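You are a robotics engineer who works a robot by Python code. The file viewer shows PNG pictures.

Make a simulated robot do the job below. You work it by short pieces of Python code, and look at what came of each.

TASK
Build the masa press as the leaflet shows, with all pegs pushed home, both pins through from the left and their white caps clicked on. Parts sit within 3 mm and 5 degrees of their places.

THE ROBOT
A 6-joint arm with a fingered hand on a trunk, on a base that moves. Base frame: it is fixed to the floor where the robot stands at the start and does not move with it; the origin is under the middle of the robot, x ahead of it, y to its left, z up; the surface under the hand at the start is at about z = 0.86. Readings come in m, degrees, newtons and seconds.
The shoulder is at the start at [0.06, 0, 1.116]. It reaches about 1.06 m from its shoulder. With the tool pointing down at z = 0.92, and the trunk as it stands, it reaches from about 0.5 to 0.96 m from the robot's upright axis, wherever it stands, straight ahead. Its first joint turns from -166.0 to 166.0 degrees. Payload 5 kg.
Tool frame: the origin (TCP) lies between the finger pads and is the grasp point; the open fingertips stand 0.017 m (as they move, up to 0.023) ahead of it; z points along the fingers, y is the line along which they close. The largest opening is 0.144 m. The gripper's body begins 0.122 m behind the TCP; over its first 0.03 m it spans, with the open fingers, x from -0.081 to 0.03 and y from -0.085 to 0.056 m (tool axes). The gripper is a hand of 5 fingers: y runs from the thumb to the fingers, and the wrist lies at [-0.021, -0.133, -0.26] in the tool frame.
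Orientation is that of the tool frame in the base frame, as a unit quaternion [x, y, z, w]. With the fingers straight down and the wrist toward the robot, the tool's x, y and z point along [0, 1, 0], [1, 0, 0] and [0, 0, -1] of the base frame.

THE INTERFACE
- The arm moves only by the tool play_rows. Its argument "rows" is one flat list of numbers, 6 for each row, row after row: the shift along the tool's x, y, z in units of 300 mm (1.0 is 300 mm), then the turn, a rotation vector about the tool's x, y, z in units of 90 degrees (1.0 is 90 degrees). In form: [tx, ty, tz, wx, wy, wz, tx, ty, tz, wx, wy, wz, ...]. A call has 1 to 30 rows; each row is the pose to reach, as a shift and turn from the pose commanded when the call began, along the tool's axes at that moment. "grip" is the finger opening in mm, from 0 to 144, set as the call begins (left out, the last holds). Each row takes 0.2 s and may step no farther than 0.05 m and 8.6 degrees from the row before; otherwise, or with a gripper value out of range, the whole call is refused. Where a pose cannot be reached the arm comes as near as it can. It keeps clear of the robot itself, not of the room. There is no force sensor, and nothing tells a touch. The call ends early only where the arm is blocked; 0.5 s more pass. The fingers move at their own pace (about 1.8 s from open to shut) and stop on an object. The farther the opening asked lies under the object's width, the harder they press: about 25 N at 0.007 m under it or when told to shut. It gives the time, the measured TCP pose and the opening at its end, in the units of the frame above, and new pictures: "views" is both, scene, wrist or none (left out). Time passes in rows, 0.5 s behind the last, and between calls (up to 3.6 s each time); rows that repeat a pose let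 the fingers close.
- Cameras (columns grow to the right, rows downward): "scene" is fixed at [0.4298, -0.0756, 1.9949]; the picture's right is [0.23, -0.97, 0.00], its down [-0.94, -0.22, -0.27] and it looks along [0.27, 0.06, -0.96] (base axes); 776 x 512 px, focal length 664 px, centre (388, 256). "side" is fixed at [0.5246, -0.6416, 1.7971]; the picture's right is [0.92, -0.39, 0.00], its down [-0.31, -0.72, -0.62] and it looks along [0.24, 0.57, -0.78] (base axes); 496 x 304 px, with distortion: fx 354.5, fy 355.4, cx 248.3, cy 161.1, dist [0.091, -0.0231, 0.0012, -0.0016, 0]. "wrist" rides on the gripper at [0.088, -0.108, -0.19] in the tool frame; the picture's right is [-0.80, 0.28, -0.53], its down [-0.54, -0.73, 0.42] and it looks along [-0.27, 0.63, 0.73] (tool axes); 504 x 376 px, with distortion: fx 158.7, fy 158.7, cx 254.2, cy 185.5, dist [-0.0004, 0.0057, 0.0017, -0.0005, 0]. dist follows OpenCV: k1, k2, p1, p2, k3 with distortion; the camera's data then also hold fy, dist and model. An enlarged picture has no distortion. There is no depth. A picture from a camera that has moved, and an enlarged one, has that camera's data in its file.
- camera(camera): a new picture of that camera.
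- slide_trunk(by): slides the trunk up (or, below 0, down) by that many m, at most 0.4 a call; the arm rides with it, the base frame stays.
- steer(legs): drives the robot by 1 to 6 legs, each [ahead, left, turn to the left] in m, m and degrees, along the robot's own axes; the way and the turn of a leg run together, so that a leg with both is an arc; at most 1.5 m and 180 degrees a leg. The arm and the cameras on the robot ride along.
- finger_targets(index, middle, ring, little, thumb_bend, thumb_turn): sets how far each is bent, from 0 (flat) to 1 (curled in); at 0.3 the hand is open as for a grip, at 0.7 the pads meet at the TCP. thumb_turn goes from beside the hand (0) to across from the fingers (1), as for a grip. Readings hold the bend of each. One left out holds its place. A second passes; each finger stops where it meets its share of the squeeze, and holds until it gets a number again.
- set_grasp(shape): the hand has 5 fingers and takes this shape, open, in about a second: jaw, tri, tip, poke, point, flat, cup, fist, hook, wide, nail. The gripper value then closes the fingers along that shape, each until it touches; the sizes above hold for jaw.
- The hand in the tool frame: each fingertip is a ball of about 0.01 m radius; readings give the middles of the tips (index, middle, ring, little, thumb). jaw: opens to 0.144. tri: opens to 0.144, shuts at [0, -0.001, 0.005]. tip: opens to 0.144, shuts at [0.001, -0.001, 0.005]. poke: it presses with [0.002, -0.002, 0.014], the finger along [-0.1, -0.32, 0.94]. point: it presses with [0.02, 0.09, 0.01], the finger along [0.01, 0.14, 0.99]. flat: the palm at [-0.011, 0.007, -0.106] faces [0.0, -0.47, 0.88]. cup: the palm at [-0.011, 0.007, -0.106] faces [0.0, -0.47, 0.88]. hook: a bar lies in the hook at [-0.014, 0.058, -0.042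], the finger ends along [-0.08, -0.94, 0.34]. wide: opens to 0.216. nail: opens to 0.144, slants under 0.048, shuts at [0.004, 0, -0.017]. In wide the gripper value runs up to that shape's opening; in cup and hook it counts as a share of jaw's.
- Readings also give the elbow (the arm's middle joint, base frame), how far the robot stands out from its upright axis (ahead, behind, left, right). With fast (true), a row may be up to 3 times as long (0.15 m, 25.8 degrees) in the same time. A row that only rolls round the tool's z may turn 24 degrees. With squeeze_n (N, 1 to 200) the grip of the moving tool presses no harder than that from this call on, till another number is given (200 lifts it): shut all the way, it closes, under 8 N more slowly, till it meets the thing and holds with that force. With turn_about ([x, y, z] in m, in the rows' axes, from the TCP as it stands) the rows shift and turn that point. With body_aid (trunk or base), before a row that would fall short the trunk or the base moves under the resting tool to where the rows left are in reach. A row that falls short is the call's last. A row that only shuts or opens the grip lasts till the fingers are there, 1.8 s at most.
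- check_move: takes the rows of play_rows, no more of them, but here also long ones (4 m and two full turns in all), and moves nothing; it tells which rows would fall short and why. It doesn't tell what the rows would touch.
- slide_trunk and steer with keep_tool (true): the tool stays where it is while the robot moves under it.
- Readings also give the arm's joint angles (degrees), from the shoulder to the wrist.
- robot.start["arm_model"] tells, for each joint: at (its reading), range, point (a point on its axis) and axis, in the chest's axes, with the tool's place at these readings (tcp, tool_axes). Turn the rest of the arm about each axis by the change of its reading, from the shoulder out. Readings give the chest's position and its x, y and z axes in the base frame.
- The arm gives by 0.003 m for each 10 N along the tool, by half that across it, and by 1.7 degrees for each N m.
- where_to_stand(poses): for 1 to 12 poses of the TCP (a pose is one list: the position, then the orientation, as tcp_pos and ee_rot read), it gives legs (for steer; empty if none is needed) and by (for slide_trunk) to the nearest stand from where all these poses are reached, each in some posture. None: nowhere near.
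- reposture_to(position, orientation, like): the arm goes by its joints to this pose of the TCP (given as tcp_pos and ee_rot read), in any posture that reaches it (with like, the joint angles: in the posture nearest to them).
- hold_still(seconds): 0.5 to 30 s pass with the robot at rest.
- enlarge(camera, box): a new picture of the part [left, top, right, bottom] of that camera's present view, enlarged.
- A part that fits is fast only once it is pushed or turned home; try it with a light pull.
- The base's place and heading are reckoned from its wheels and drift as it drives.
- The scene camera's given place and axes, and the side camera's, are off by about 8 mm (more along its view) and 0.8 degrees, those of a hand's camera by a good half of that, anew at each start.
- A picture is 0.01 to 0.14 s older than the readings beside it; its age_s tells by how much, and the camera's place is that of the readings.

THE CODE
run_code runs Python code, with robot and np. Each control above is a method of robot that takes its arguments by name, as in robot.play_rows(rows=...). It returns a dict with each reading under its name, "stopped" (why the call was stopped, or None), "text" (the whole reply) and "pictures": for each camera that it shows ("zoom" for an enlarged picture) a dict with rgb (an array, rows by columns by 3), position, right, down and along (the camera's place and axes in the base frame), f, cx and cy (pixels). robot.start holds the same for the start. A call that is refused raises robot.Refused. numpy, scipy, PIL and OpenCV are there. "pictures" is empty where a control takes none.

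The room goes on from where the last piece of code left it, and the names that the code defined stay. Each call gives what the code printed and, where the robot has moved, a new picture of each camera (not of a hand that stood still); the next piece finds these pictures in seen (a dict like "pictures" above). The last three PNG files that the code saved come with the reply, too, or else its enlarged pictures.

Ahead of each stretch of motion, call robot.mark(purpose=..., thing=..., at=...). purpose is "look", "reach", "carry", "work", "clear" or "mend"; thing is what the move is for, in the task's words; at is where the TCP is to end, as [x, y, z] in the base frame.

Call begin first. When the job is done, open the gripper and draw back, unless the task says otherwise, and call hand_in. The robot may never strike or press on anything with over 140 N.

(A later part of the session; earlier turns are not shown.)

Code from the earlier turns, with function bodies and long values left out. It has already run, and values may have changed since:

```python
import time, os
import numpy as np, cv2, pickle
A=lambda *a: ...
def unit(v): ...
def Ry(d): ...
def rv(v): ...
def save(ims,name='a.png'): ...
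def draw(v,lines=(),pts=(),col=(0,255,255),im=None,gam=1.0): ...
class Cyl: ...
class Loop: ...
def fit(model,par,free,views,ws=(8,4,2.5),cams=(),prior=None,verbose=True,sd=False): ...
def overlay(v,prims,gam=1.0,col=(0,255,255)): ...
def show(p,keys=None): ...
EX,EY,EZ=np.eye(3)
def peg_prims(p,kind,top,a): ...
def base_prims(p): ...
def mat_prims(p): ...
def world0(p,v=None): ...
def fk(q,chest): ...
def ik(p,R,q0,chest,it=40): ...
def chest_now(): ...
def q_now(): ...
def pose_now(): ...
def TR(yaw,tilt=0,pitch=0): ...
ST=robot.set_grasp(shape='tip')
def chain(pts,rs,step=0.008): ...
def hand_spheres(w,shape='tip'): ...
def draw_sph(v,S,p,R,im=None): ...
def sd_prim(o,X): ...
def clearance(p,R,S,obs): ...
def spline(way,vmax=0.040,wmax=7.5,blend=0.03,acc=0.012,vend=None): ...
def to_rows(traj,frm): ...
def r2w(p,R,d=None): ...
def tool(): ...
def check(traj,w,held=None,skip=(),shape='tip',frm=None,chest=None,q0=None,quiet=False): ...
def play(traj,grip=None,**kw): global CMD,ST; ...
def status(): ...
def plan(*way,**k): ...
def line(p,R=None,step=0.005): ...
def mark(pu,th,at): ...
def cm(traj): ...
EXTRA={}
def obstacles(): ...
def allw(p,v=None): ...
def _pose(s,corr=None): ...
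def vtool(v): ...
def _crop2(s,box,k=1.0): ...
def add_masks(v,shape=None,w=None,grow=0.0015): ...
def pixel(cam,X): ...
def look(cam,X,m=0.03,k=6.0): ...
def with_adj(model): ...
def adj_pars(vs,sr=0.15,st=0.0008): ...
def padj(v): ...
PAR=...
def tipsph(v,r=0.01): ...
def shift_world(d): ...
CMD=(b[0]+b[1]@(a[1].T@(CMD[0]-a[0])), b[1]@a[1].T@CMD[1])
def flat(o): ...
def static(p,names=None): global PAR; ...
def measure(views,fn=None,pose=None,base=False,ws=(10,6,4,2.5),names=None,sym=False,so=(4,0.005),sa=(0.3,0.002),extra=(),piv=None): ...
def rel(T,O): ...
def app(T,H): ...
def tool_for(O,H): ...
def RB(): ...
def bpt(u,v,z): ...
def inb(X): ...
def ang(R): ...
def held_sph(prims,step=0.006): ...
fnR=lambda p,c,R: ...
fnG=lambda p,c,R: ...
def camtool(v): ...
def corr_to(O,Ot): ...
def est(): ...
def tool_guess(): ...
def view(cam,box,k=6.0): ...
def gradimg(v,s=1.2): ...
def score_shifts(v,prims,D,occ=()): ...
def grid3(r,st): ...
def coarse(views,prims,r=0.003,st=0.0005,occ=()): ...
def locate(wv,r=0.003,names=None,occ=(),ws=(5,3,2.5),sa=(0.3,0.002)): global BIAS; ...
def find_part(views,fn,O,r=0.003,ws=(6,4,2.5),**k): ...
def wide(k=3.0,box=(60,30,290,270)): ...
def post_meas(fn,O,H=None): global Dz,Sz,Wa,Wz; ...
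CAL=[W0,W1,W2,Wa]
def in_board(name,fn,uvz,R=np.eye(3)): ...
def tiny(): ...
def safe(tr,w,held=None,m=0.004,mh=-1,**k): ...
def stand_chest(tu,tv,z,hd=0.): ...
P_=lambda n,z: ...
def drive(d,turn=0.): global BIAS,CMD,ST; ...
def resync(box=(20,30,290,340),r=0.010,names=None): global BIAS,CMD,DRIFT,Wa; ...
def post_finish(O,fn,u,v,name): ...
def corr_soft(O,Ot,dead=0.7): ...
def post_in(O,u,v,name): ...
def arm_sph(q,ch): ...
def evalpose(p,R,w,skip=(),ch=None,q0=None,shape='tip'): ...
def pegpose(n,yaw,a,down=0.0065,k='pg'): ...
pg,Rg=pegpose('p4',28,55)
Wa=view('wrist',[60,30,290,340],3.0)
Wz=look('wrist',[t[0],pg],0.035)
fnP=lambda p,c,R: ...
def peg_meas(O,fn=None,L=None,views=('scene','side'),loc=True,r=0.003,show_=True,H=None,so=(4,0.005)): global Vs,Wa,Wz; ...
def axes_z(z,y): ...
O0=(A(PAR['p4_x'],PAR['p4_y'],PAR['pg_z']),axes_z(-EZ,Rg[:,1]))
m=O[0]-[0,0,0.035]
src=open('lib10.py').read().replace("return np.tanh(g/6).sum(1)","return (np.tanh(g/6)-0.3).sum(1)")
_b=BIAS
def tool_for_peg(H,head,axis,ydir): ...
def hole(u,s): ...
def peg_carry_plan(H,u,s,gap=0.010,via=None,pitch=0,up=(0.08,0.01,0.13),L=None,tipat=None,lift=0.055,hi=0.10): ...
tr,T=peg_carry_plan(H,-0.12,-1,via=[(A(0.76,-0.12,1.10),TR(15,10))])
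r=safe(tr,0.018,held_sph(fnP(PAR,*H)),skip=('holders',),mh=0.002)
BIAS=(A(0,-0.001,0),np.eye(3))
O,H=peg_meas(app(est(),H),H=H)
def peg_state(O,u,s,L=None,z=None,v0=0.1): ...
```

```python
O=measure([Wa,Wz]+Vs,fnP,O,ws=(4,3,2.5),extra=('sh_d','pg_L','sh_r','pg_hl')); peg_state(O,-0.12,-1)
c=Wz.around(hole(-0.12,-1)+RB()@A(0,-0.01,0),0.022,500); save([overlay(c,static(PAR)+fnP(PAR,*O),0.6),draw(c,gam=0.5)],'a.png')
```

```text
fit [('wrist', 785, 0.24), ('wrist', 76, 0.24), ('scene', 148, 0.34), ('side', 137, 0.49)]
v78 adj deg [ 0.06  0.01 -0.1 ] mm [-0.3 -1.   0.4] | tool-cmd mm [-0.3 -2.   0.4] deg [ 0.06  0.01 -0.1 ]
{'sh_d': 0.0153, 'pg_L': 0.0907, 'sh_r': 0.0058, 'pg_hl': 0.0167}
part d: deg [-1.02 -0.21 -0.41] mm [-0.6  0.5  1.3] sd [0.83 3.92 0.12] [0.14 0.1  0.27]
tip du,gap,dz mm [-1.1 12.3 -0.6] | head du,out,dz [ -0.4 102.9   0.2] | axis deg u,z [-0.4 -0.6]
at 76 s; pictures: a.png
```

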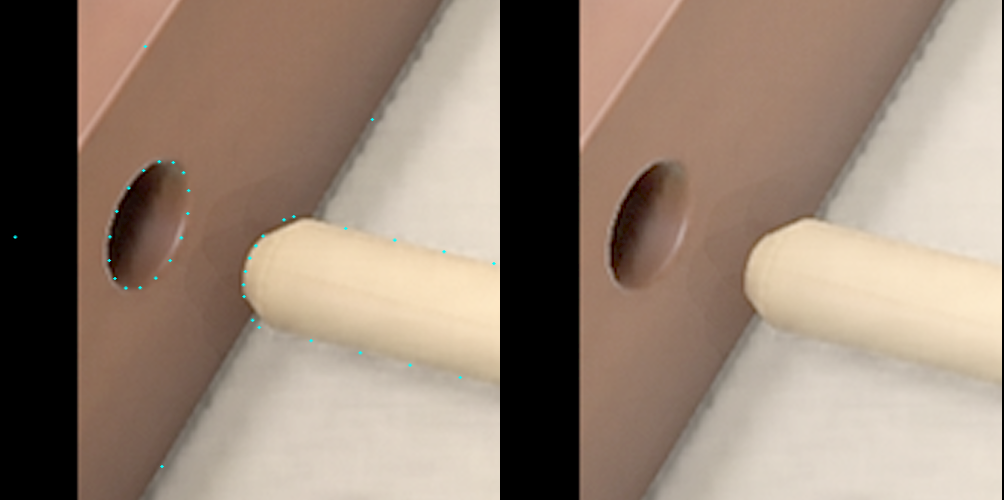

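```python
def slide_in(O,u,s,out,L=None,z=None,v0=0.1,vmax=0.010,name='peg',rot=1.0):
    """centre the tip while closing the gap, then go on along the hole until the head's outer face stands 'out' from v0"""
    L=L or PAR['pg_L']; z=-PAR['sh_d'] if z is None else z; ax=-s*RB()[:,1]; tip=O[0]+O[1][:,2]*L
    w=np.cross(O[1][:,2],ax); M=rv(w) if np.degrees(np.linalg.norm(w))>rot else np.eye(3)
    gap=s*inb(tip)[1]-v0; tipt=bpt(u,s*(v0+min(gap,0.004)),z)
    T=(M@(CMD[0]-tip)+tipt,M@CMD[1]); T2=(T[0]+ax*(min(gap,0.004)+L-out),T[1])
    mark('work',name,T2[0]); tr=line(*T,step=0.006)+spline([T,T2],vmax=vmax,acc=0.003); play(tr)
slide_in(O,-0.12,-1,0.024)
O,H=peg_meas(app(est(),H),H=H,views=('scene',)); peg_state(O,-0.12,-1)
```

```text
t 78.4 tcp [ 0.7355 -0.4305  0.8877] err mm [ 1.3 -0.8 -0.8] deg [-0.12  0.15  0.  ] w 0.0163 tips [0.0014, 0.0154, 0.0054] [0.0003, -0.0174, 0.0029] q [  44.   34.  107.   41.   71. -104.] chest z 1.1173
fit [('wrist', 808, 0.24), ('wrist', 90, 0.7)]
v82 adj deg [-0.04  0.02  0.01] mm [ 0.1  0.9 -0.2] | tool-cmd mm [-0.3 -1.2  0.1] deg [ 0.02  0.03 -0.09]
coarse (np.float64(1.5), 3, array([-0.    ,  0.0007, -0.    ]))
fit [('wrist', 824, 0.23), ('wrist', 106, 0.64), ('scene', 124, 0.37)]
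v82 adj deg [-0.04  0.03  0.02] mm [ 0.1  0.9 -0.2] | tool-cmd mm [-0.2 -1.2  0.2] deg [ 0.02  0.04 -0.09]
part d: deg [-0.85 -0.17 -1.42] mm [-0.4 -0.4  0.6] sd [1.28 3.88 0.82] [0.17 0.08 0.25]
in tool: head [-5.5 -0.1  1.4] axis [ 0.8244 -0.0513  0.5637] a 55.6
tip du,gap,dz mm [ -2.5 -67.3   1.6] | head du,out,dz [ 1.3 23.3 -0.1] | axis deg u,z [-2.4  1.1]
at 78 s; pictures: scene, wrist, side, a.png
```

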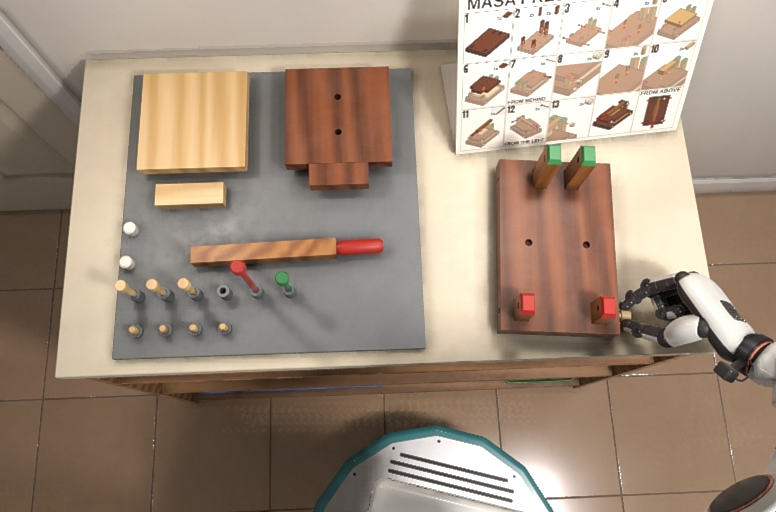

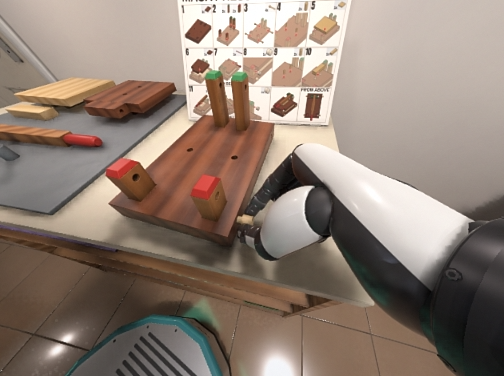

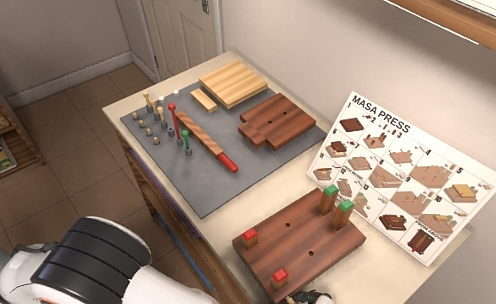

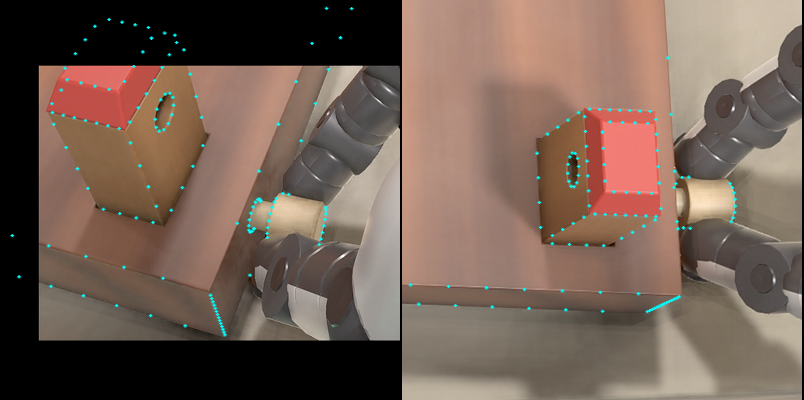

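```python
def base_meas(k=4):
    global Sb,Db
    c=[bpt(u,v,0) for u in(-.155,.155) for v in(-.1,.1)]; Sb=look('scene',c,0.015,k=k); Db=look('side',c,0.01,k=k)
    old=A(PAR['b_x'],PAR['b_y'],PAR['b_yaw']); pr=base_prims(PAR); best=None
    a=np.arange(-0.008,0.0081,0.0008); D=np.stack(np.meshgrid(a,a,[0]),-1).reshape(-1,3)
    for dy in np.arange(-3,3.1,0.3):
        p=dict(PAR); p['b_yaw']+=dy; s=sum(score_shifts(v,base_prims(p),D) for v in (Sb,Db))
        if best is None or s.max()>best[0]: best=(s.max(),dy,D[s.argmax()])
    PAR['b_yaw']+=best[1]; PAR['b_x']+=best[2][0]; PAR['b_y']+=best[2][1]
    p=fit(lambda p,v:static(p,['base']+list(EXTRA)),PAR,['b_x','b_y','b_yaw'],[Sb,Db],ws=(3,2.5),verbose=False); PAR.update(p)
    print('base moved mm,mm,deg',np.round((A(PAR['b_x'],PAR['b_y'],PAR['b_yaw'])-old)*[1000,1000,1],2))
def head_out(u,s,kind='pg',z=None,v0=0.1,guess=0.018,cams=('wrist','scene'),fn=None):
    """how far the head's outer face stands from v0, the part lying in its hole"""
    global Wz,Vs
    z=-PAR['sh_d'] if z is None else z; ax=-s*RB()[:,1]; R=axes_z(ax,RB()[:,0]); fn=fn or (lambda p,c,R:peg_prims(p,kind,c,R[:,2]))
    c=bpt(u,s*(v0+guess),z); Vs=[look(k,c,0.03) for k in cams]; occ=static(PAR)
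    wv=[v for v in Vs if v.cam=='wrist']
    if wv: locate([view('wrist',[60,30,290,340],3.0)]+wv)
    D=-ax*np.arange(-0.008,0.012,0.0003)[:,None]; sc=sum(score_shifts(v,fn(PAR,c,R),D,occ) for v in Vs); c=c+D[sc.argmax()]
    O=measure(Vs,fn,(c,R),ws=(3,2.5),so=(0.5,0.0007),sa=(0.3,0.002)); b=inb(O[0])
    print('OUT mm %.1f'%((s*b[1]-v0)*1000),'du %.1f dz %.1f'%((b[0]-u)*1000,(b[2]-z)*1000))
    save([overlay(v.around(c,0.025,360),fn(PAR,*O),0.6) for v in Vs],'a.png'); return s*b[1]-v0
ax=RB()[:,1]; T=(CMD[0]+ax*0.008,CMD[1]); mark('work','peg',T[0]); play(line(*T,step=0.003))
base_meas(); head_out(-0.12,-1)
```

```text
t 79.1 tcp [ 0.7332 -0.4253  0.8888] err mm [ 0.5 -3.4  0.3] deg [-0.31  0.21 -0.23] w 0.0163 tips [0.0014, 0.0154, 0.0054] [0.0003, -0.0174, 0.0029] q [  43.   34.  108.   42.   70. -104.] chest z 1.1172
base moved mm,mm,deg [ 0.07  0.05 -0.03]
fit [('wrist', 808, 0.24), ('wrist', 53, 0.91)]
v89 adj deg [-0.15 -0.04 -0.04] mm [ 0.4 -3.3  0.4] | tool-cmd mm [ 0.2 -4.4  0.5] deg [-0.13 -0.01 -0.13]
fit [('wrist', 67, 0.53), ('scene', 106, 0.42)]
v87 adj deg [-0.1   0.08  0.15] mm [ 0.5 -3.3  0.7] | tool-cmd mm [ 0.2 -4.5  0.9] deg [-0.08  0.11  0.06]
part d: deg [0.14 0.03 0.02] mm [0.4 0.3 0.6] sd [0.46 0.5  0.47] [0.22 0.09 0.27]
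OUT mm 18.8 du 0.5 dz 0.6
at 79 s; pictures: scene, wrist, side, a.png
```

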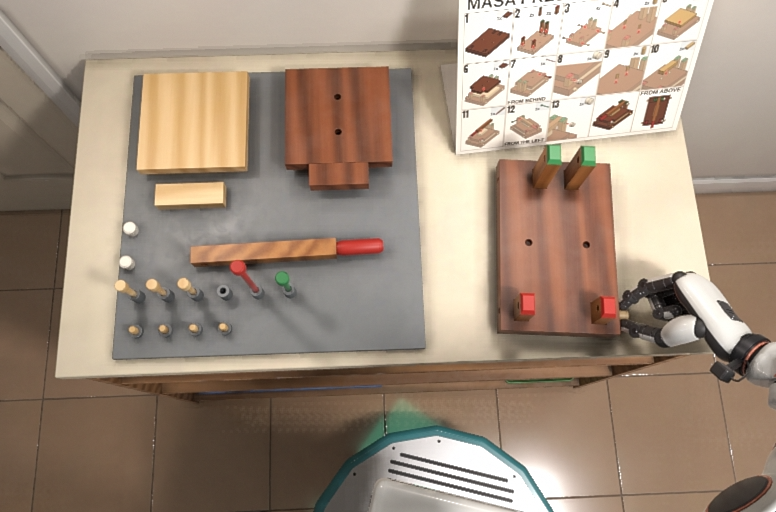

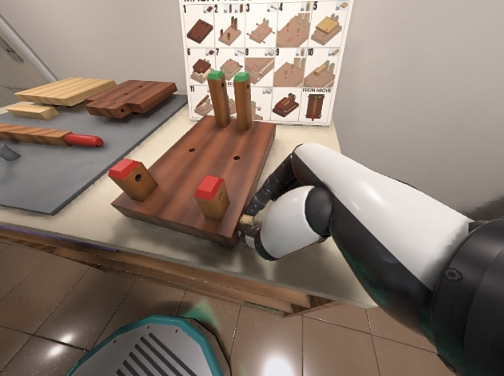

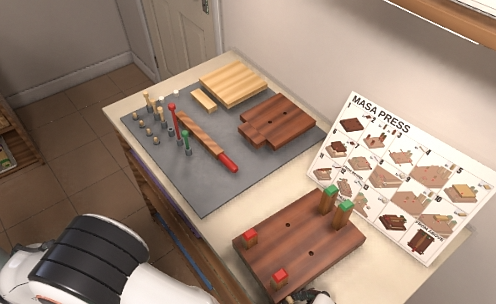

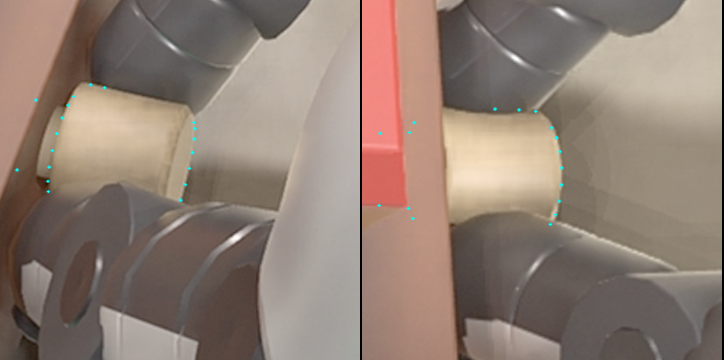

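```python
def tipw(i=0): t=est(); return t[0]+t[1]@A(ST['fingertips'][i])
BIAS=(A(-0.0003,-0.0012,0.0001),np.eye(3))
def press_plan(u,s,out_now,out_to,z=None,v0=0.1,r=0.0095,i=0,side=0.0015):
    """bring a fingertip round behind the head and press it"""
    z=-PAR['sh_d'] if z is None else z; ax=-s*RB()[:,1]; off=tipw(i)-CMD[0]; sg=1 if i==0 else -1
    at=lambda o:bpt(u,s*(v0+o+r),z)+CMD[1][:,1]*side*sg-off
    a=at(out_now+0.006); back=CMD[0]+ax*((a-CMD[0])@ax)
    return plan((back,CMD[1]),(a,CMD[1]),(at(out_now+0.001),CMD[1]),vmax=0.014,acc=0.006,blend=0.004),at(out_to)
mark('work','peg',CMD[0]); play([(CMD[0]-ax*0.004,CMD[1])],grip=26); play([CMD])
tr,pe=press_plan(-0.12,-1,0.0188,0.012)
tr=tr+spline([tr[-1],(pe,CMD[1])],vmax=0.003,acc=0.003); check(tr,0.026); mark('work','peg',pe); play(tr)
head_out(-0.12,-1,guess=0.016)
```

```text
t 79.8 tcp [ 0.7341 -0.4273  0.8905] err mm [ 0.7 -1.5  2. ] deg [-0.05  0.23  0.03] w 0.0203 tips [0.001, 0.0166, 0.0046] [0.0004, -0.0195, 0.0042] q [  43.   34.  108.   41.   71. -104.] chest z 1.1173
t 80.4 tcp [ 0.7337 -0.4272  0.8907] err mm [ 0.3 -1.4  2.2] deg [-0.05  0.23  0.03] w 0.0245 tips [0.0015, 0.0208, 0.0051] [0.0003, -0.0217, 0.0026] q [  43.   34.  108.   41.   71. -104.] chest z 1.1173
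rows 8 | hand [('base', 3, 0), ('table', 14, 5), ('postRR', 27, 0)] | held [] | ik bad [] | q end [  46.   34.  109.   40.   72. -106.] max dq [1. 1. 2. 1. 1. 1.] min|q5| 71.0
t 82.4 tcp [ 0.7153 -0.4432  0.8893] err mm [ 0.4 -4.   1.7] deg [-0.19  0.01 -0.37] w 0.0239 tips [-0.0005, 0.0232, 0.0066] [-0.0001, -0.025, 0.0036] q [  46.   34.  108.   40.   72. -106.] chest z 1.1173
fit [('wrist', 823, 0.22), ('wrist', 64, 0.71)]
v92 adj deg [-0.21 -0.06 -0.31] mm [ 0.2 -2.6  1.2] | tool-cmd mm [-0.1 -3.8  1.3] deg [-0.21 -0.06 -0.31]
fit [('wrist', 76, 0.27), ('scene', 108, 0.34)]
v90 adj deg [-0.12 -0.06 -0.1 ] mm [ 0.2 -3.   1.9] | tool-cmd mm [-0.1 -4.2  2. ] deg [-0.12 -0.06 -0.1 ]
part d: deg [-0.03 -0.01  0.07] mm [-0.4  0.7 -0.1] sd [0.48 0.5  0.47] [0.15 0.18 0.37]
OUT mm 16.9 du -0.3 dz -0.1
at 82 s; pictures: scene, wrist, side, a.png
```

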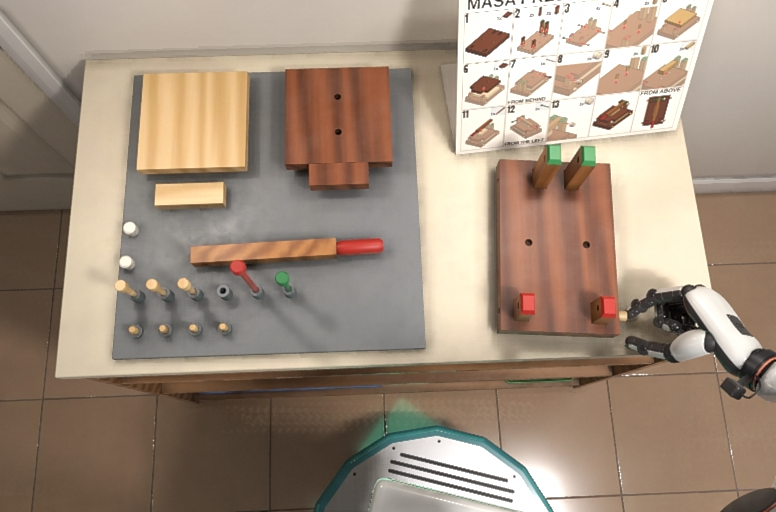

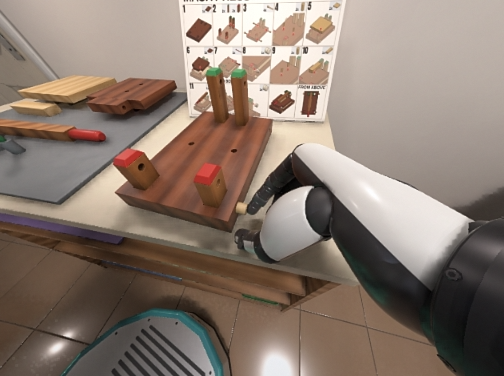

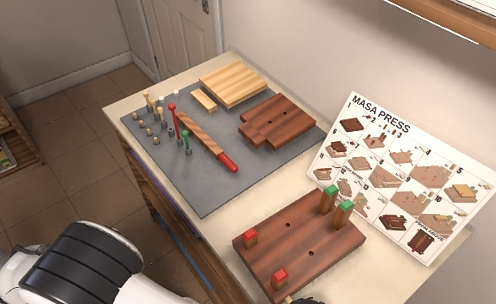

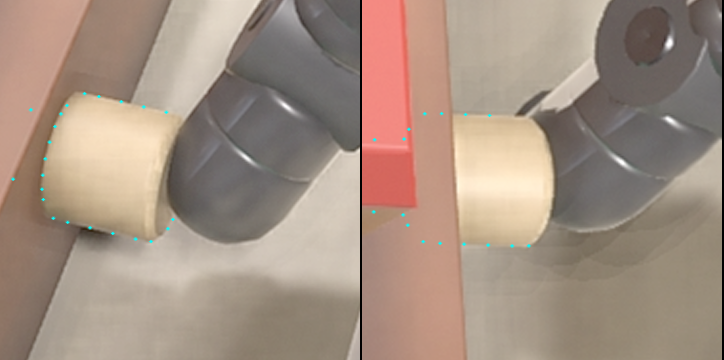

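```python
vv=[v for v in CAL if v.name=='v70'][0]
def mh(p,v): return sum([peg_prims(p,'pg',[p[n+'_x'],p[n+'_y'],p['pg_z']],-EZ) for n in ('p1','p2','p3')],[])
pp=fit(mh,PAR,['pg_hl','pg_z','pg_hr'],[vv],ws=(4,2.5)); show(pp,['pg_hl','pg_z','pg_hr']); print(PAR['pg_z'])
BIAS=(A(-0.0003,-0.0012,0.001),np.eye(3))
def pinch_at(u,s,out,z=None,v0=0.1):
    """command that puts the middle between the two tips on the hole's axis, 'out' from v0"""
    z=-PAR['sh_d'] if z is None else z; t=est(); mid=t[0]+t[1]@A(0.0005,-0.0005,0.0045); return CMD[0]+bpt(u,s*(v0+out),z)-mid
def pull_plan(u,s,out=0.0165,depth=0.0035,**k):
    ax=-s*RB()[:,1]; g=pinch_at(u,s,out-depth,**k); b=g-ax*0.019
    return plan((CMD[0]+ax*((b-CMD[0])@ax),CMD[1]),(b,CMD[1]),(g,CMD[1]),vmax=0.014,acc=0.006,blend=0.004)
tr=pull_plan(-0.12,-1); check(tr,0.026); mark('work','peg',tr[-1][0]); play(tr,grip=27)
play([CMD],grip=8,squeeze_n=4)
play(line(CMD[0]-ax*0.009,step=0.003))
head_out(-0.12,-1,guess=0.017)
```

```text
fit [('wrist', 154, 0.37)]
{'pg_hl': 0.0166, 'pg_z': 0.9613, 'pg_hr': 0.0089}
0.9615401340769655
rows 5 | hand [('base', 2, 4), ('table', 14, 3), ('postRR', 25, 4)] | held [] | ik bad [] | q end [  43.   34.  108.   42.   70. -105.] max dq [1. 1. 2. 1. 1. 1.] min|q5| 70.0
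t 83.8 tcp [ 0.7321 -0.4279  0.888 ] err mm [-0.5 -1.7  1.2] deg [-0.12  0.15  0.  ] w 0.0244 tips [-0.0005, 0.0232, 0.0066] [-0.0001, -0.025, 0.0036] q [  44.   34.  108.   41.   70. -104.] chest z 1.1173
t 84.7 tcp [ 0.7326 -0.4278  0.8879] err mm [ 0.  -1.6  1.1] deg [-0.06  0.28 -0.13] w 0.0129 tips [0.0004, 0.0155, 0.0063] [-0.001, -0.0185, 0.004] q [  44.   34.  108.   42.   70. -104.] chest z 1.1173
t 85.8 tcp [ 0.7343 -0.435   0.8884] err mm [ 0.  -0.   1.6] deg [-0.06  0.28 -0.13] w 0.01 tips [0.0009, 0.0155, 0.0068] [-0.0006, -0.019, 0.005] q [  44.   35.  106.   41.   71. -104.] chest z 1.1173
fit [('wrist', 802, 0.22), ('wrist', 55, 0.73)]
v95 adj deg [ 0.08  0.03 -0.09] mm [-0.7  1.5 -0.8] | tool-cmd mm [-1.   0.3  0.2] deg [ 0.08  0.03 -0.09]
fit [('wrist', 67, 0.33), ('scene', 111, 0.42)]
v93 adj deg [0.04 0.14 0.03] mm [-0.5  1.4 -0.4] | tool-cmd mm [-0.8  0.2  0.6] deg [0.04 0.14 0.03]
part d: deg [-0.02 -0.    0.08] mm [-0.3  0.1 -0.2] sd [0.46 0.5  0.47] [0.25 0.1  0.28]
OUT mm 23.8 du -0.3 dz -0.2
at 86 s; pictures: scene, wrist, side, a.png
```

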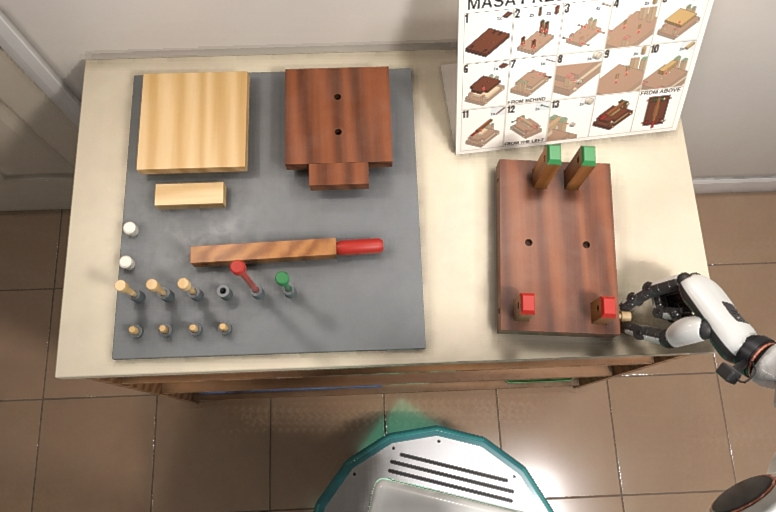

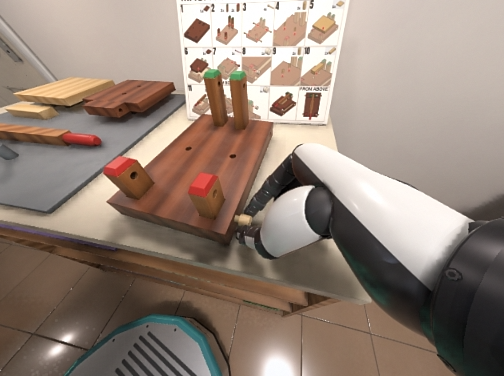

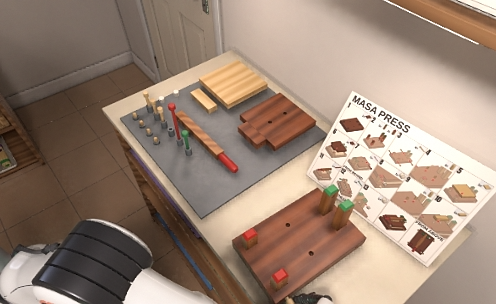

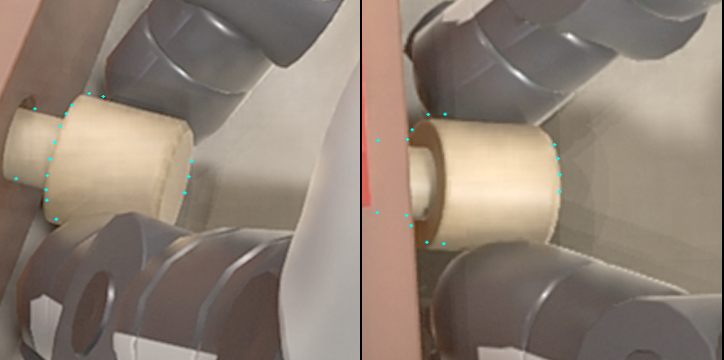

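```python
BIAS=(A(-0.0005,-0.0008,0.0005),np.eye(3))
mark('mend','peg',pinch_at(-0.12,-1,0.018))
play([CMD],grip=24,squeeze_n=200)
play(plan((pinch_at(-0.12,-1,0.0238+0.013),CMD[1]),vmax=0.012))
play([CMD],grip=0)
tr=plan((pinch_at(-0.12,-1,0.016+0.0095-0.007),CMD[1]),vmax=0.004,acc=0.003); play(tr)
base_meas(); head_out(-0.12,-1,guess=0.016)
```

```text
t 87.3 tcp [ 0.7341 -0.4351  0.8884] err mm [-0.2 -0.1  1.6] deg [0.02 0.32 0.05] w 0.0244 tips [0.0003, 0.0218, 0.0061] [0.0, -0.0242, 0.005] q [  44.   35.  106.   40.   71. -104.] chest z 1.1173
t 88.1 tcp [ 0.7367 -0.4504  0.8883] err mm [-0.6 -0.5  1. ] deg [0.06 0.14 0.08] w 0.0244 tips [0.0003, 0.0218, 0.0061] [0.0, -0.0242, 0.005] q [  45.   36.  104.   39.   73. -104.] chest z 1.1173
t 89.6 tcp [ 0.7367 -0.4502  0.8883] err mm [-0.6 -0.3  1. ] deg [-0.05  0.23  0.03] w 0.0 tips [0.0013, 0.0066, 0.0051] [-0.0002, -0.0076, 0.0041] q [  45.   36.  104.   39.   73. -104.] chest z 1.1173
t 91.3 tcp [ 0.733  -0.4383  0.8888] err mm [-0.8 -6.3  1.5] deg [-0.3   0.05 -0.28] w 0.0 tips [0.002, 0.0061, 0.0058] [-0.0006, -0.0088, 0.0032] q [  44.   34.  106.   41.   71. -104.] chest z 1.1156
base moved mm,mm,deg [-0.3  2.1 -0.7]
fit [('wrist', 793, 0.56), ('wrist', 29, 0.99)]
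v100 adj deg [ 0.23 -0.26  0.28] mm [ 1.4  1.3 -1.3] | tool-cmd mm [ 0.6 -5.   0.2] deg [-0.07 -0.2   0.01]
fit [('wrist', 49, 0.79), ('scene', 75, 1.06)]
v98 adj deg [ 0.24  0.29 -0.09] mm [ 0.7  0.5 -0.6] | tool-cmd mm [-0.1 -5.8  0.8] deg [-0.05  0.34 -0.37]
part d: deg [-0.1  -0.02 -0.03] mm [-0.4  0.3 -0.4] sd [0.48 0.5  0.46] [0.16 0.12 0.35]
OUT mm 13.6 du -0.3 dz -0.4
at 92 s; pictures: scene, wrist, side, a.png
```

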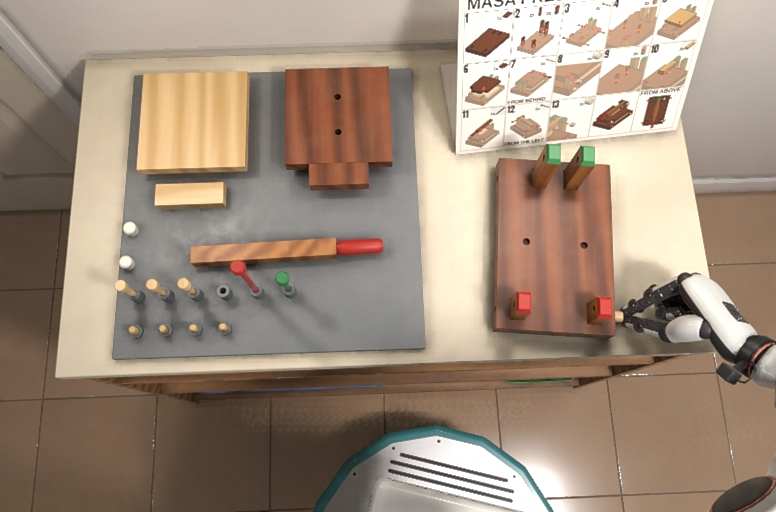

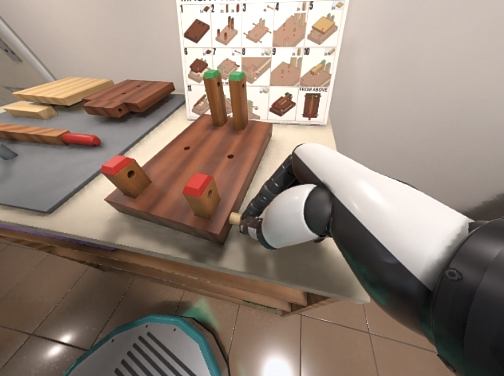

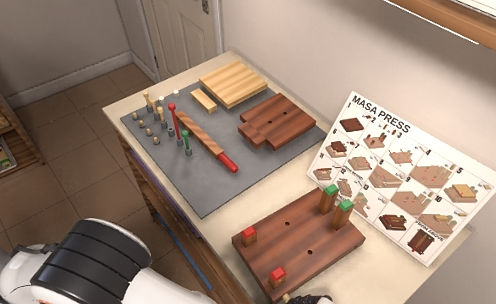

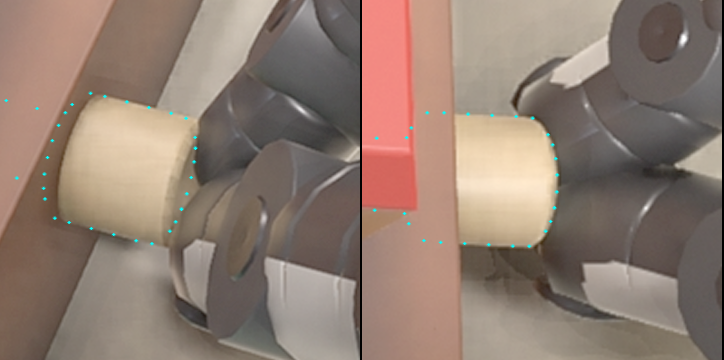

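```python
base_meas(); print(PAR['b_x'],PAR['b_y'],PAR['b_yaw']); BIAS=(A(-0.0005,-0.003,0.0005),np.eye(3))
head_out(-0.12,-1,guess=0.016)
save(overlay(Sb,static(PAR)),'b.png')
```

```text
base moved mm,mm,deg [-0.19  1.76 -0.66]
0.8274692142267417 -0.28710576856173736 9.44235067990638
fit [('wrist', 798, 0.25), ('wrist', 59, 1.48)]
v105 adj deg [-0.12 -0.04 -0.2 ] mm [-0.2 -0.3  0.5] | tool-cmd mm [-0.7 -3.3  1. ] deg [-0.12 -0.04 -0.2 ]
fit [('wrist', 76, 0.5), ('scene', 111, 0.43)]
v103 adj deg [-0.33 -0.07  0.04] mm [-0.1 -0.8  1.3] | tool-cmd mm [-0.6 -3.8  1.8] deg [-0.33 -0.07  0.04]
part d: deg [-0.04 -0.01  0.04] mm [ 0.8 -0.2  0.1] sd [0.48 0.5  0.46] [0.13 0.13 0.31]
OUT mm 16.7 du 0.7 dz 0.1
at 92 s; pictures: a.png, b.png
```

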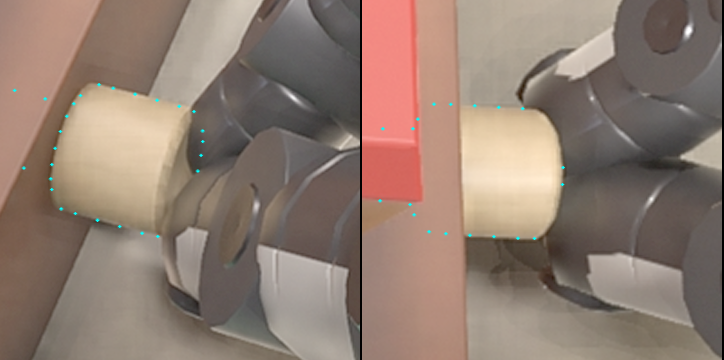

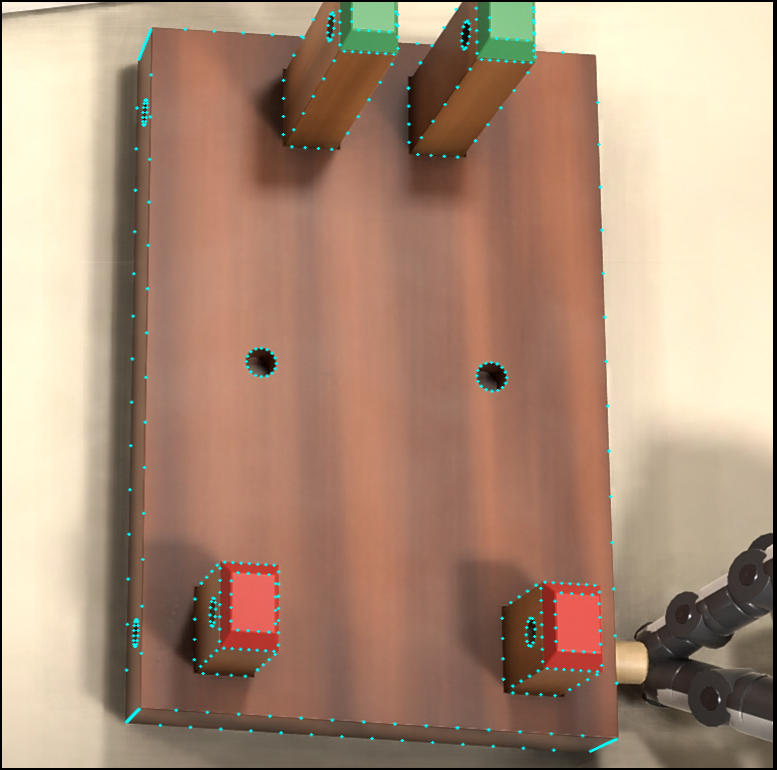

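```python
BIAS=(A(-0.0005,-0.0008,0.0005),np.eye(3)); ax=RB()[:,1]
mark('work','peg',pinch_at(-0.12,-1,0.013))
play(plan((pinch_at(-0.12,-1,0.033),CMD[1]),vmax=0.012),grip=25); play([CMD])
play(plan((pinch_at(-0.12,-1,0.0132),CMD[1]),vmax=0.01))
play([CMD],grip=8,squeeze_n=1)
head_out(-0.12,-1,guess=0.017); os.rename('a.png','b.png')
play(line(CMD[0]-ax*0.005,step=0.0025))
head_out(-0.12,-1,guess=0.017)
```

```text
t 92.4 tcp [ 0.7319 -0.4391  0.8874] err mm [-0.5  1.   0.1] deg [-0.03  0.26 -0.04] w 0.0165 tips [0.001, 0.0177, 0.0062] [0.0006, -0.0221, 0.0038] q [  45.   35.  106.   40.   72. -104.] chest z 1.1161
t 92.9 tcp [ 0.7319 -0.4394  0.8874] err mm [-0.5  0.7  0.1] deg [-0.03  0.26 -0.04] w 0.0223 tips [0.0004, 0.0218, 0.0054] [0.0002, -0.0241, 0.0047] q [  45.   35.  106.   40.   72. -104.] chest z 1.1161
t 93.9 tcp [ 0.7289 -0.4209  0.8885] err mm [-0.3 -0.3  1.2] deg [ 0.03  0.21 -0.15] w 0.0225 tips [0.0006, 0.0222, 0.0066] [0.0002, -0.0241, 0.0047] q [  43.   33.  109.   42.   70. -104.] chest z 1.1161
t 94.8 tcp [ 0.7289 -0.421   0.8885] err mm [-0.3 -0.4  1.2] deg [-0.03  0.26 -0.04] w 0.0151 tips [0.0011, 0.0174, 0.0067] [-0.0005, -0.0197, 0.0041] q [  43.   33.  109.   42.   70. -104.] chest z 1.1161
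fit [('wrist', 819, 0.35), ('wrist', 37, 1.0)]
v108 adj deg [ 0.07 -0.01 -0.02] mm [0.  0.1 0.3] | tool-cmd mm [-0.5 -0.7  0.8] deg [ 0.07 -0.01 -0.02]
fit [('wrist', 36, 0.47), ('scene', 99, 1.11)]
v106 adj deg [ 0.14  0.19 -0.09] mm [0.2 0.2 0.3] | tool-cmd mm [-0.3 -0.6  0.8] deg [ 0.14  0.19 -0.09]
part d: deg [-0.13 -0.02 -0.03] mm [-0.   0.2 -0.6] sd [0.48 0.5  0.49] [0.25 0.12 0.37]
OUT mm 15.7 du 0.0 dz -0.6
t 96.0 tcp [ 0.7286 -0.4258  0.888 ] err mm [-1.4 -0.3  0.7] deg [-0.03  0.26 -0.04] w 0.0151 tips [0.0011, 0.0174, 0.0067] [-0.0005, -0.0197, 0.0041] q [  44.   34.  108.   42.   70. -104.] chest z 1.1161
fit [('wrist', 820, 0.37), ('wrist', 50, 1.24)]
v111 adj deg [0.   0.   0.03] mm [ 0.1 -0.6 -0.6] | tool-cmd mm [-0.4 -1.3  0.2] deg [ 0.07 -0.    0.01]
fit [('wrist', 65, 0.78), ('scene', 101, 1.18)]
v109 adj deg [-0.11  0.   -0.01] mm [ 0.  -0.9 -0.6] | tool-cmd mm [-0.4 -1.5  0.1] deg [-0.04 -0.   -0.03]
part d: deg [-0.16 -0.03  0.02] mm [-0.2 -0.4 -1. ] sd [0.47 0.5  0.48] [0.19 0.16 0.38]
OUT mm 21.7 du -0.3 dz -1.0
at 96 s; pictures: scene, wrist, side, b.png, a.png
```

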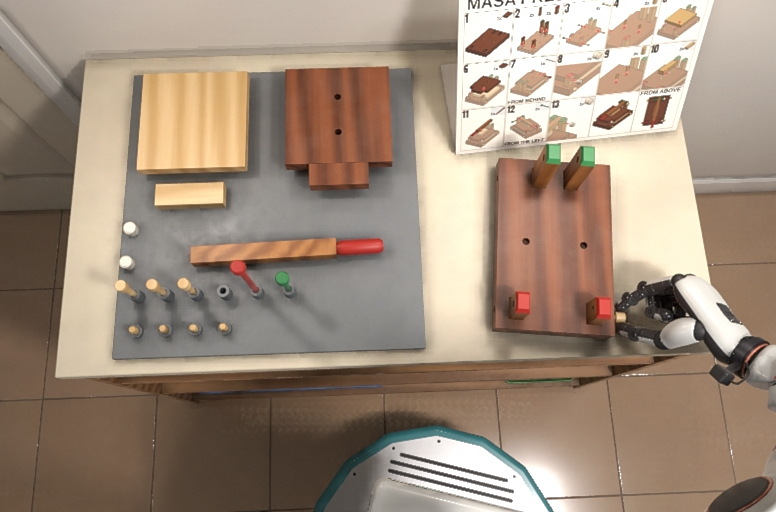

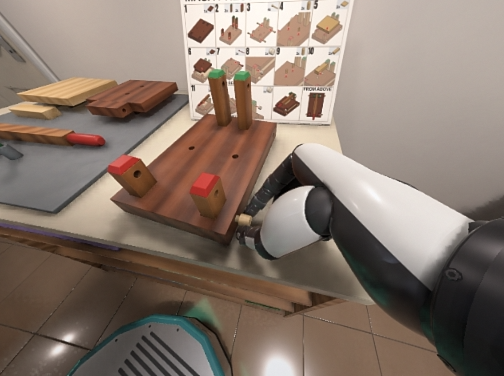

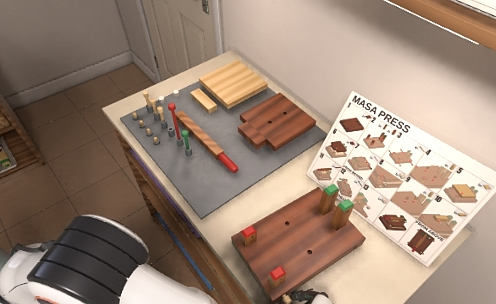

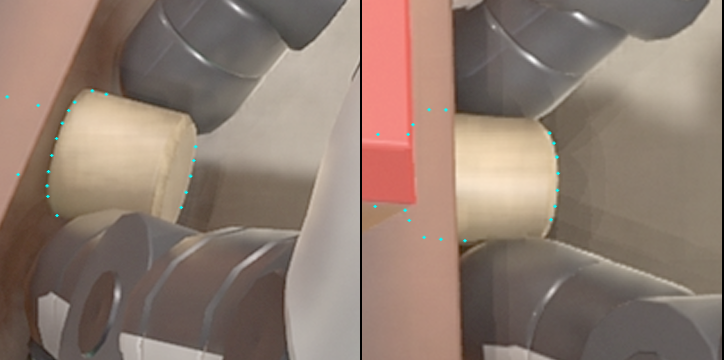

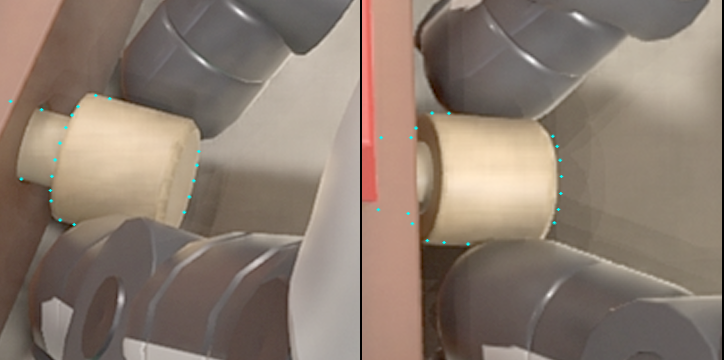

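```python
base_meas()
c=bpt(-0.12,-0.112,-PAR['sh_d']); Wa=view('wrist',[60,30,290,340],3.0); Wz=look('wrist',c,0.02); Sz=look('scene',c,0.02); locate([Wa,Wz])
PAR['pg_ch']=0.0015
def peg_prims(p,kind,top,a):
    a=unit(a); top=A(top); hl=p[kind+'_hl']; L=p[kind+'_L']
    return [Cyl(top,a,p[kind+'_hr'],hl,n=4,ends=(1,0),ch=p['pg_ch'],lim=(.2,.9)),Cyl(top+a*(hl-0.003),a,p[kind+'_hr'],0.003,ends=(0,1),sil=False),Cyl(top+a*hl,a,p[kind+'_r'],L-hl,n=14,ends=(0,1),ch=0.002,lim=(0.04,0.95))]
PAR['pg_hl']=0.0155; Wz.masks=[]; Sz.masks=[]
R=axes_z(RB()[:,1],RB()[:,0])
O=measure([Wa,Wz,Sz],fnP,(bpt(-0.12,-0.1222,-PAR['sh_d']),R),ws=(4,3,2.5),so=(0.5,0.001),extra=('pg_hl','pg_ch')); print(inb(O[0]))
cs=[v.around(c,0.017,620) for v in (Wz,Sz)]
save([overlay(v,static(PAR)+fnP(PAR,*O),0.6) for v in cs],'a.png')
pp=fit(mh,PAR,['pg_hl','pg_z','pg_ch'],[vv],ws=(4,2.5)); show(pp,['pg_hl','pg_z','pg_ch'])
save([overlay(vv.around([PAR[n+'_x'],PAR[n+'_y'],0.953],0.018,420),mh(pp,0),0.7) for n in ('p1','p2','p3')],'b.png')
```

```text
base moved mm,mm,deg [-0.14  0.69 -0.27]
fit [('wrist', 822, 0.25), ('wrist', 59, 0.94)]
v114 adj deg [-0.03  0.04 -0.09] mm [-0.5  0.7  0.2] | tool-cmd mm [-0.9 -0.6  0.4] deg [ 0.05  0.04 -0.08]
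fit [('wrist', 838, 0.25), ('wrist', 81, 0.7), ('scene', 132, 0.34)]
v114 adj deg [-0.03  0.04 -0.1 ] mm [-0.5  0.8  0.2] | tool-cmd mm [-1.  -0.5  0.4] deg [ 0.04  0.04 -0.09]
{'pg_hl': 0.0159, 'pg_ch': 0.0009}
part d: deg [-0.12 -0.02  0.21] mm [-0.2  0.3 -0.5] sd [0.44 0.5  0.38] [0.12 0.16 0.23]
[-0.1201 -0.1219 -0.0158]
fit [('wrist', 147, 0.28)]
{'pg_hl': 0.0161, 'pg_z': 0.9612, 'pg_ch': 0.0014}
at 96 s; pictures: a.png, b.png
```

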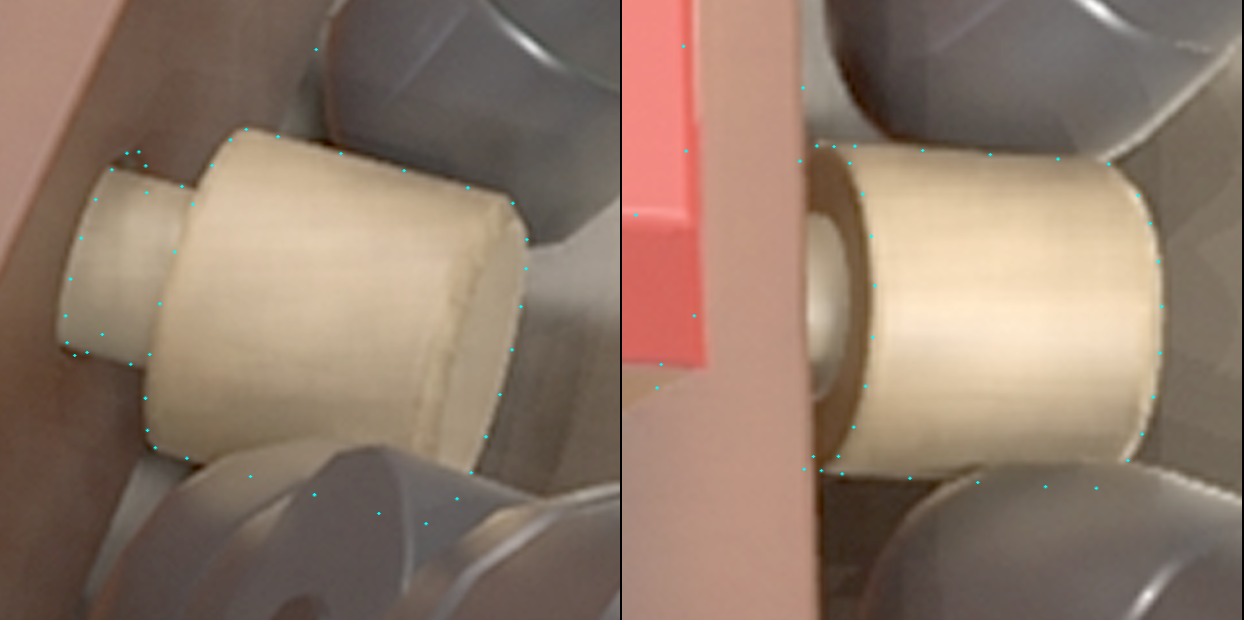

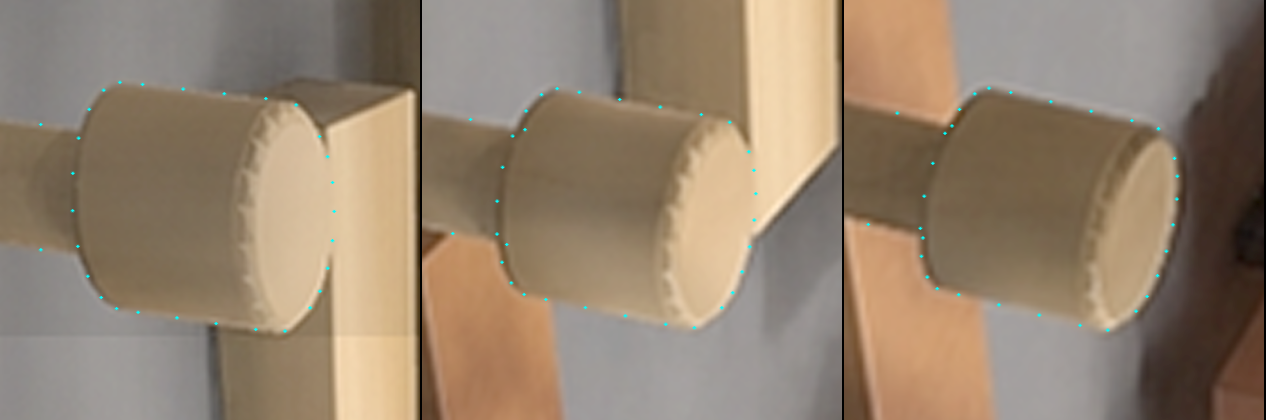

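```python
PAR.update(pg_hl=0.016,pg_ch=0.001,rp_hl=0.014,gp_hl=0.014,pg_L=0.091)
ax=RB()[:,1]; mark('work','peg',CMD[0]+ax*0.007); play(line(CMD[0]+ax*0.0075,step=0.0025),squeeze_n=6,grip=8)
base_meas()
def close_look(u,s,guess=0.016):
    global Wa,Wz,Sz
    c=bpt(u,s*0.11,-PAR['sh_d']); Wa=view('wrist',[60,30,290,340],3.0); Wz=look('wrist',c,0.02); Sz=look('scene',c,0.02); locate([Wa,Wz]); Wz.masks=[]; Sz.masks=[]
    R=axes_z(-s*RB()[:,1],RB()[:,0]); c0=bpt(u,s*(0.1+guess),-PAR['sh_d']); D=s*RB()[:,1]*np.arange(-0.002,0.008,0.0003)[:,None]
    sc=sum(score_shifts(v,fnP(PAR,c0,R),D,static(PAR)) for v in (Wz,Sz)); c0=c0+D[sc.argmax()]
    O=measure([Wa,Wz,Sz],fnP,(c0,R),ws=(3,2.5),so=(0.5,0.001)); b=inb(O[0]); print('OUT %.1f du %.1f dz %.1f'%((s*b[1]-0.1)*1e3,(b[0]-u)*1e3,(b[2]+PAR['sh_d'])*1e3))
    save([overlay(v.around(c,0.017,450),static(PAR)+fnP(PAR,*O),0.6) for v in (Wz,Sz)],'a.png'); return s*b[1]-0.1
close_look(-0.12,-1)
```

```text
t 97.3 tcp [ 0.7305 -0.4208  0.8887] err mm [ 1.7 -2.7  1.4] deg [-0.06  0.28 -0.13] w 0.0146 tips [0.0011, 0.0168, 0.005] [0.0003, -0.018, 0.0045] q [  43.   33.  109.   42.   70. -104.] chest z 1.1161
base moved mm,mm,deg [-0.01 -0.01  0.01]
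fit [('wrist', 815, 0.23), ('wrist', 55, 1.03)]
v119 adj deg [-0.05 -0.02 -0.04] mm [ 1.2 -1.2 -0.4] | tool-cmd mm [ 0.3 -1.8  0. ] deg [-0.01  0.02 -0.12]
fit [('wrist', 823, 0.23), ('wrist', 70, 0.75), ('scene', 114, 0.44)]
v119 adj deg [-0.06 -0.02 -0.04] mm [ 1.2 -1.2 -0.4] | tool-cmd mm [ 0.2 -1.8  0. ] deg [-0.01  0.02 -0.12]
part d: deg [0.2  0.03 0.21] mm [ 0.4  0.2 -0.3] sd [0.43 0.5  0.44] [0.14 0.08 0.22]
OUT 16.2 du 0.4 dz -0.3
at 97 s; pictures: scene, wrist, side, a.png
```

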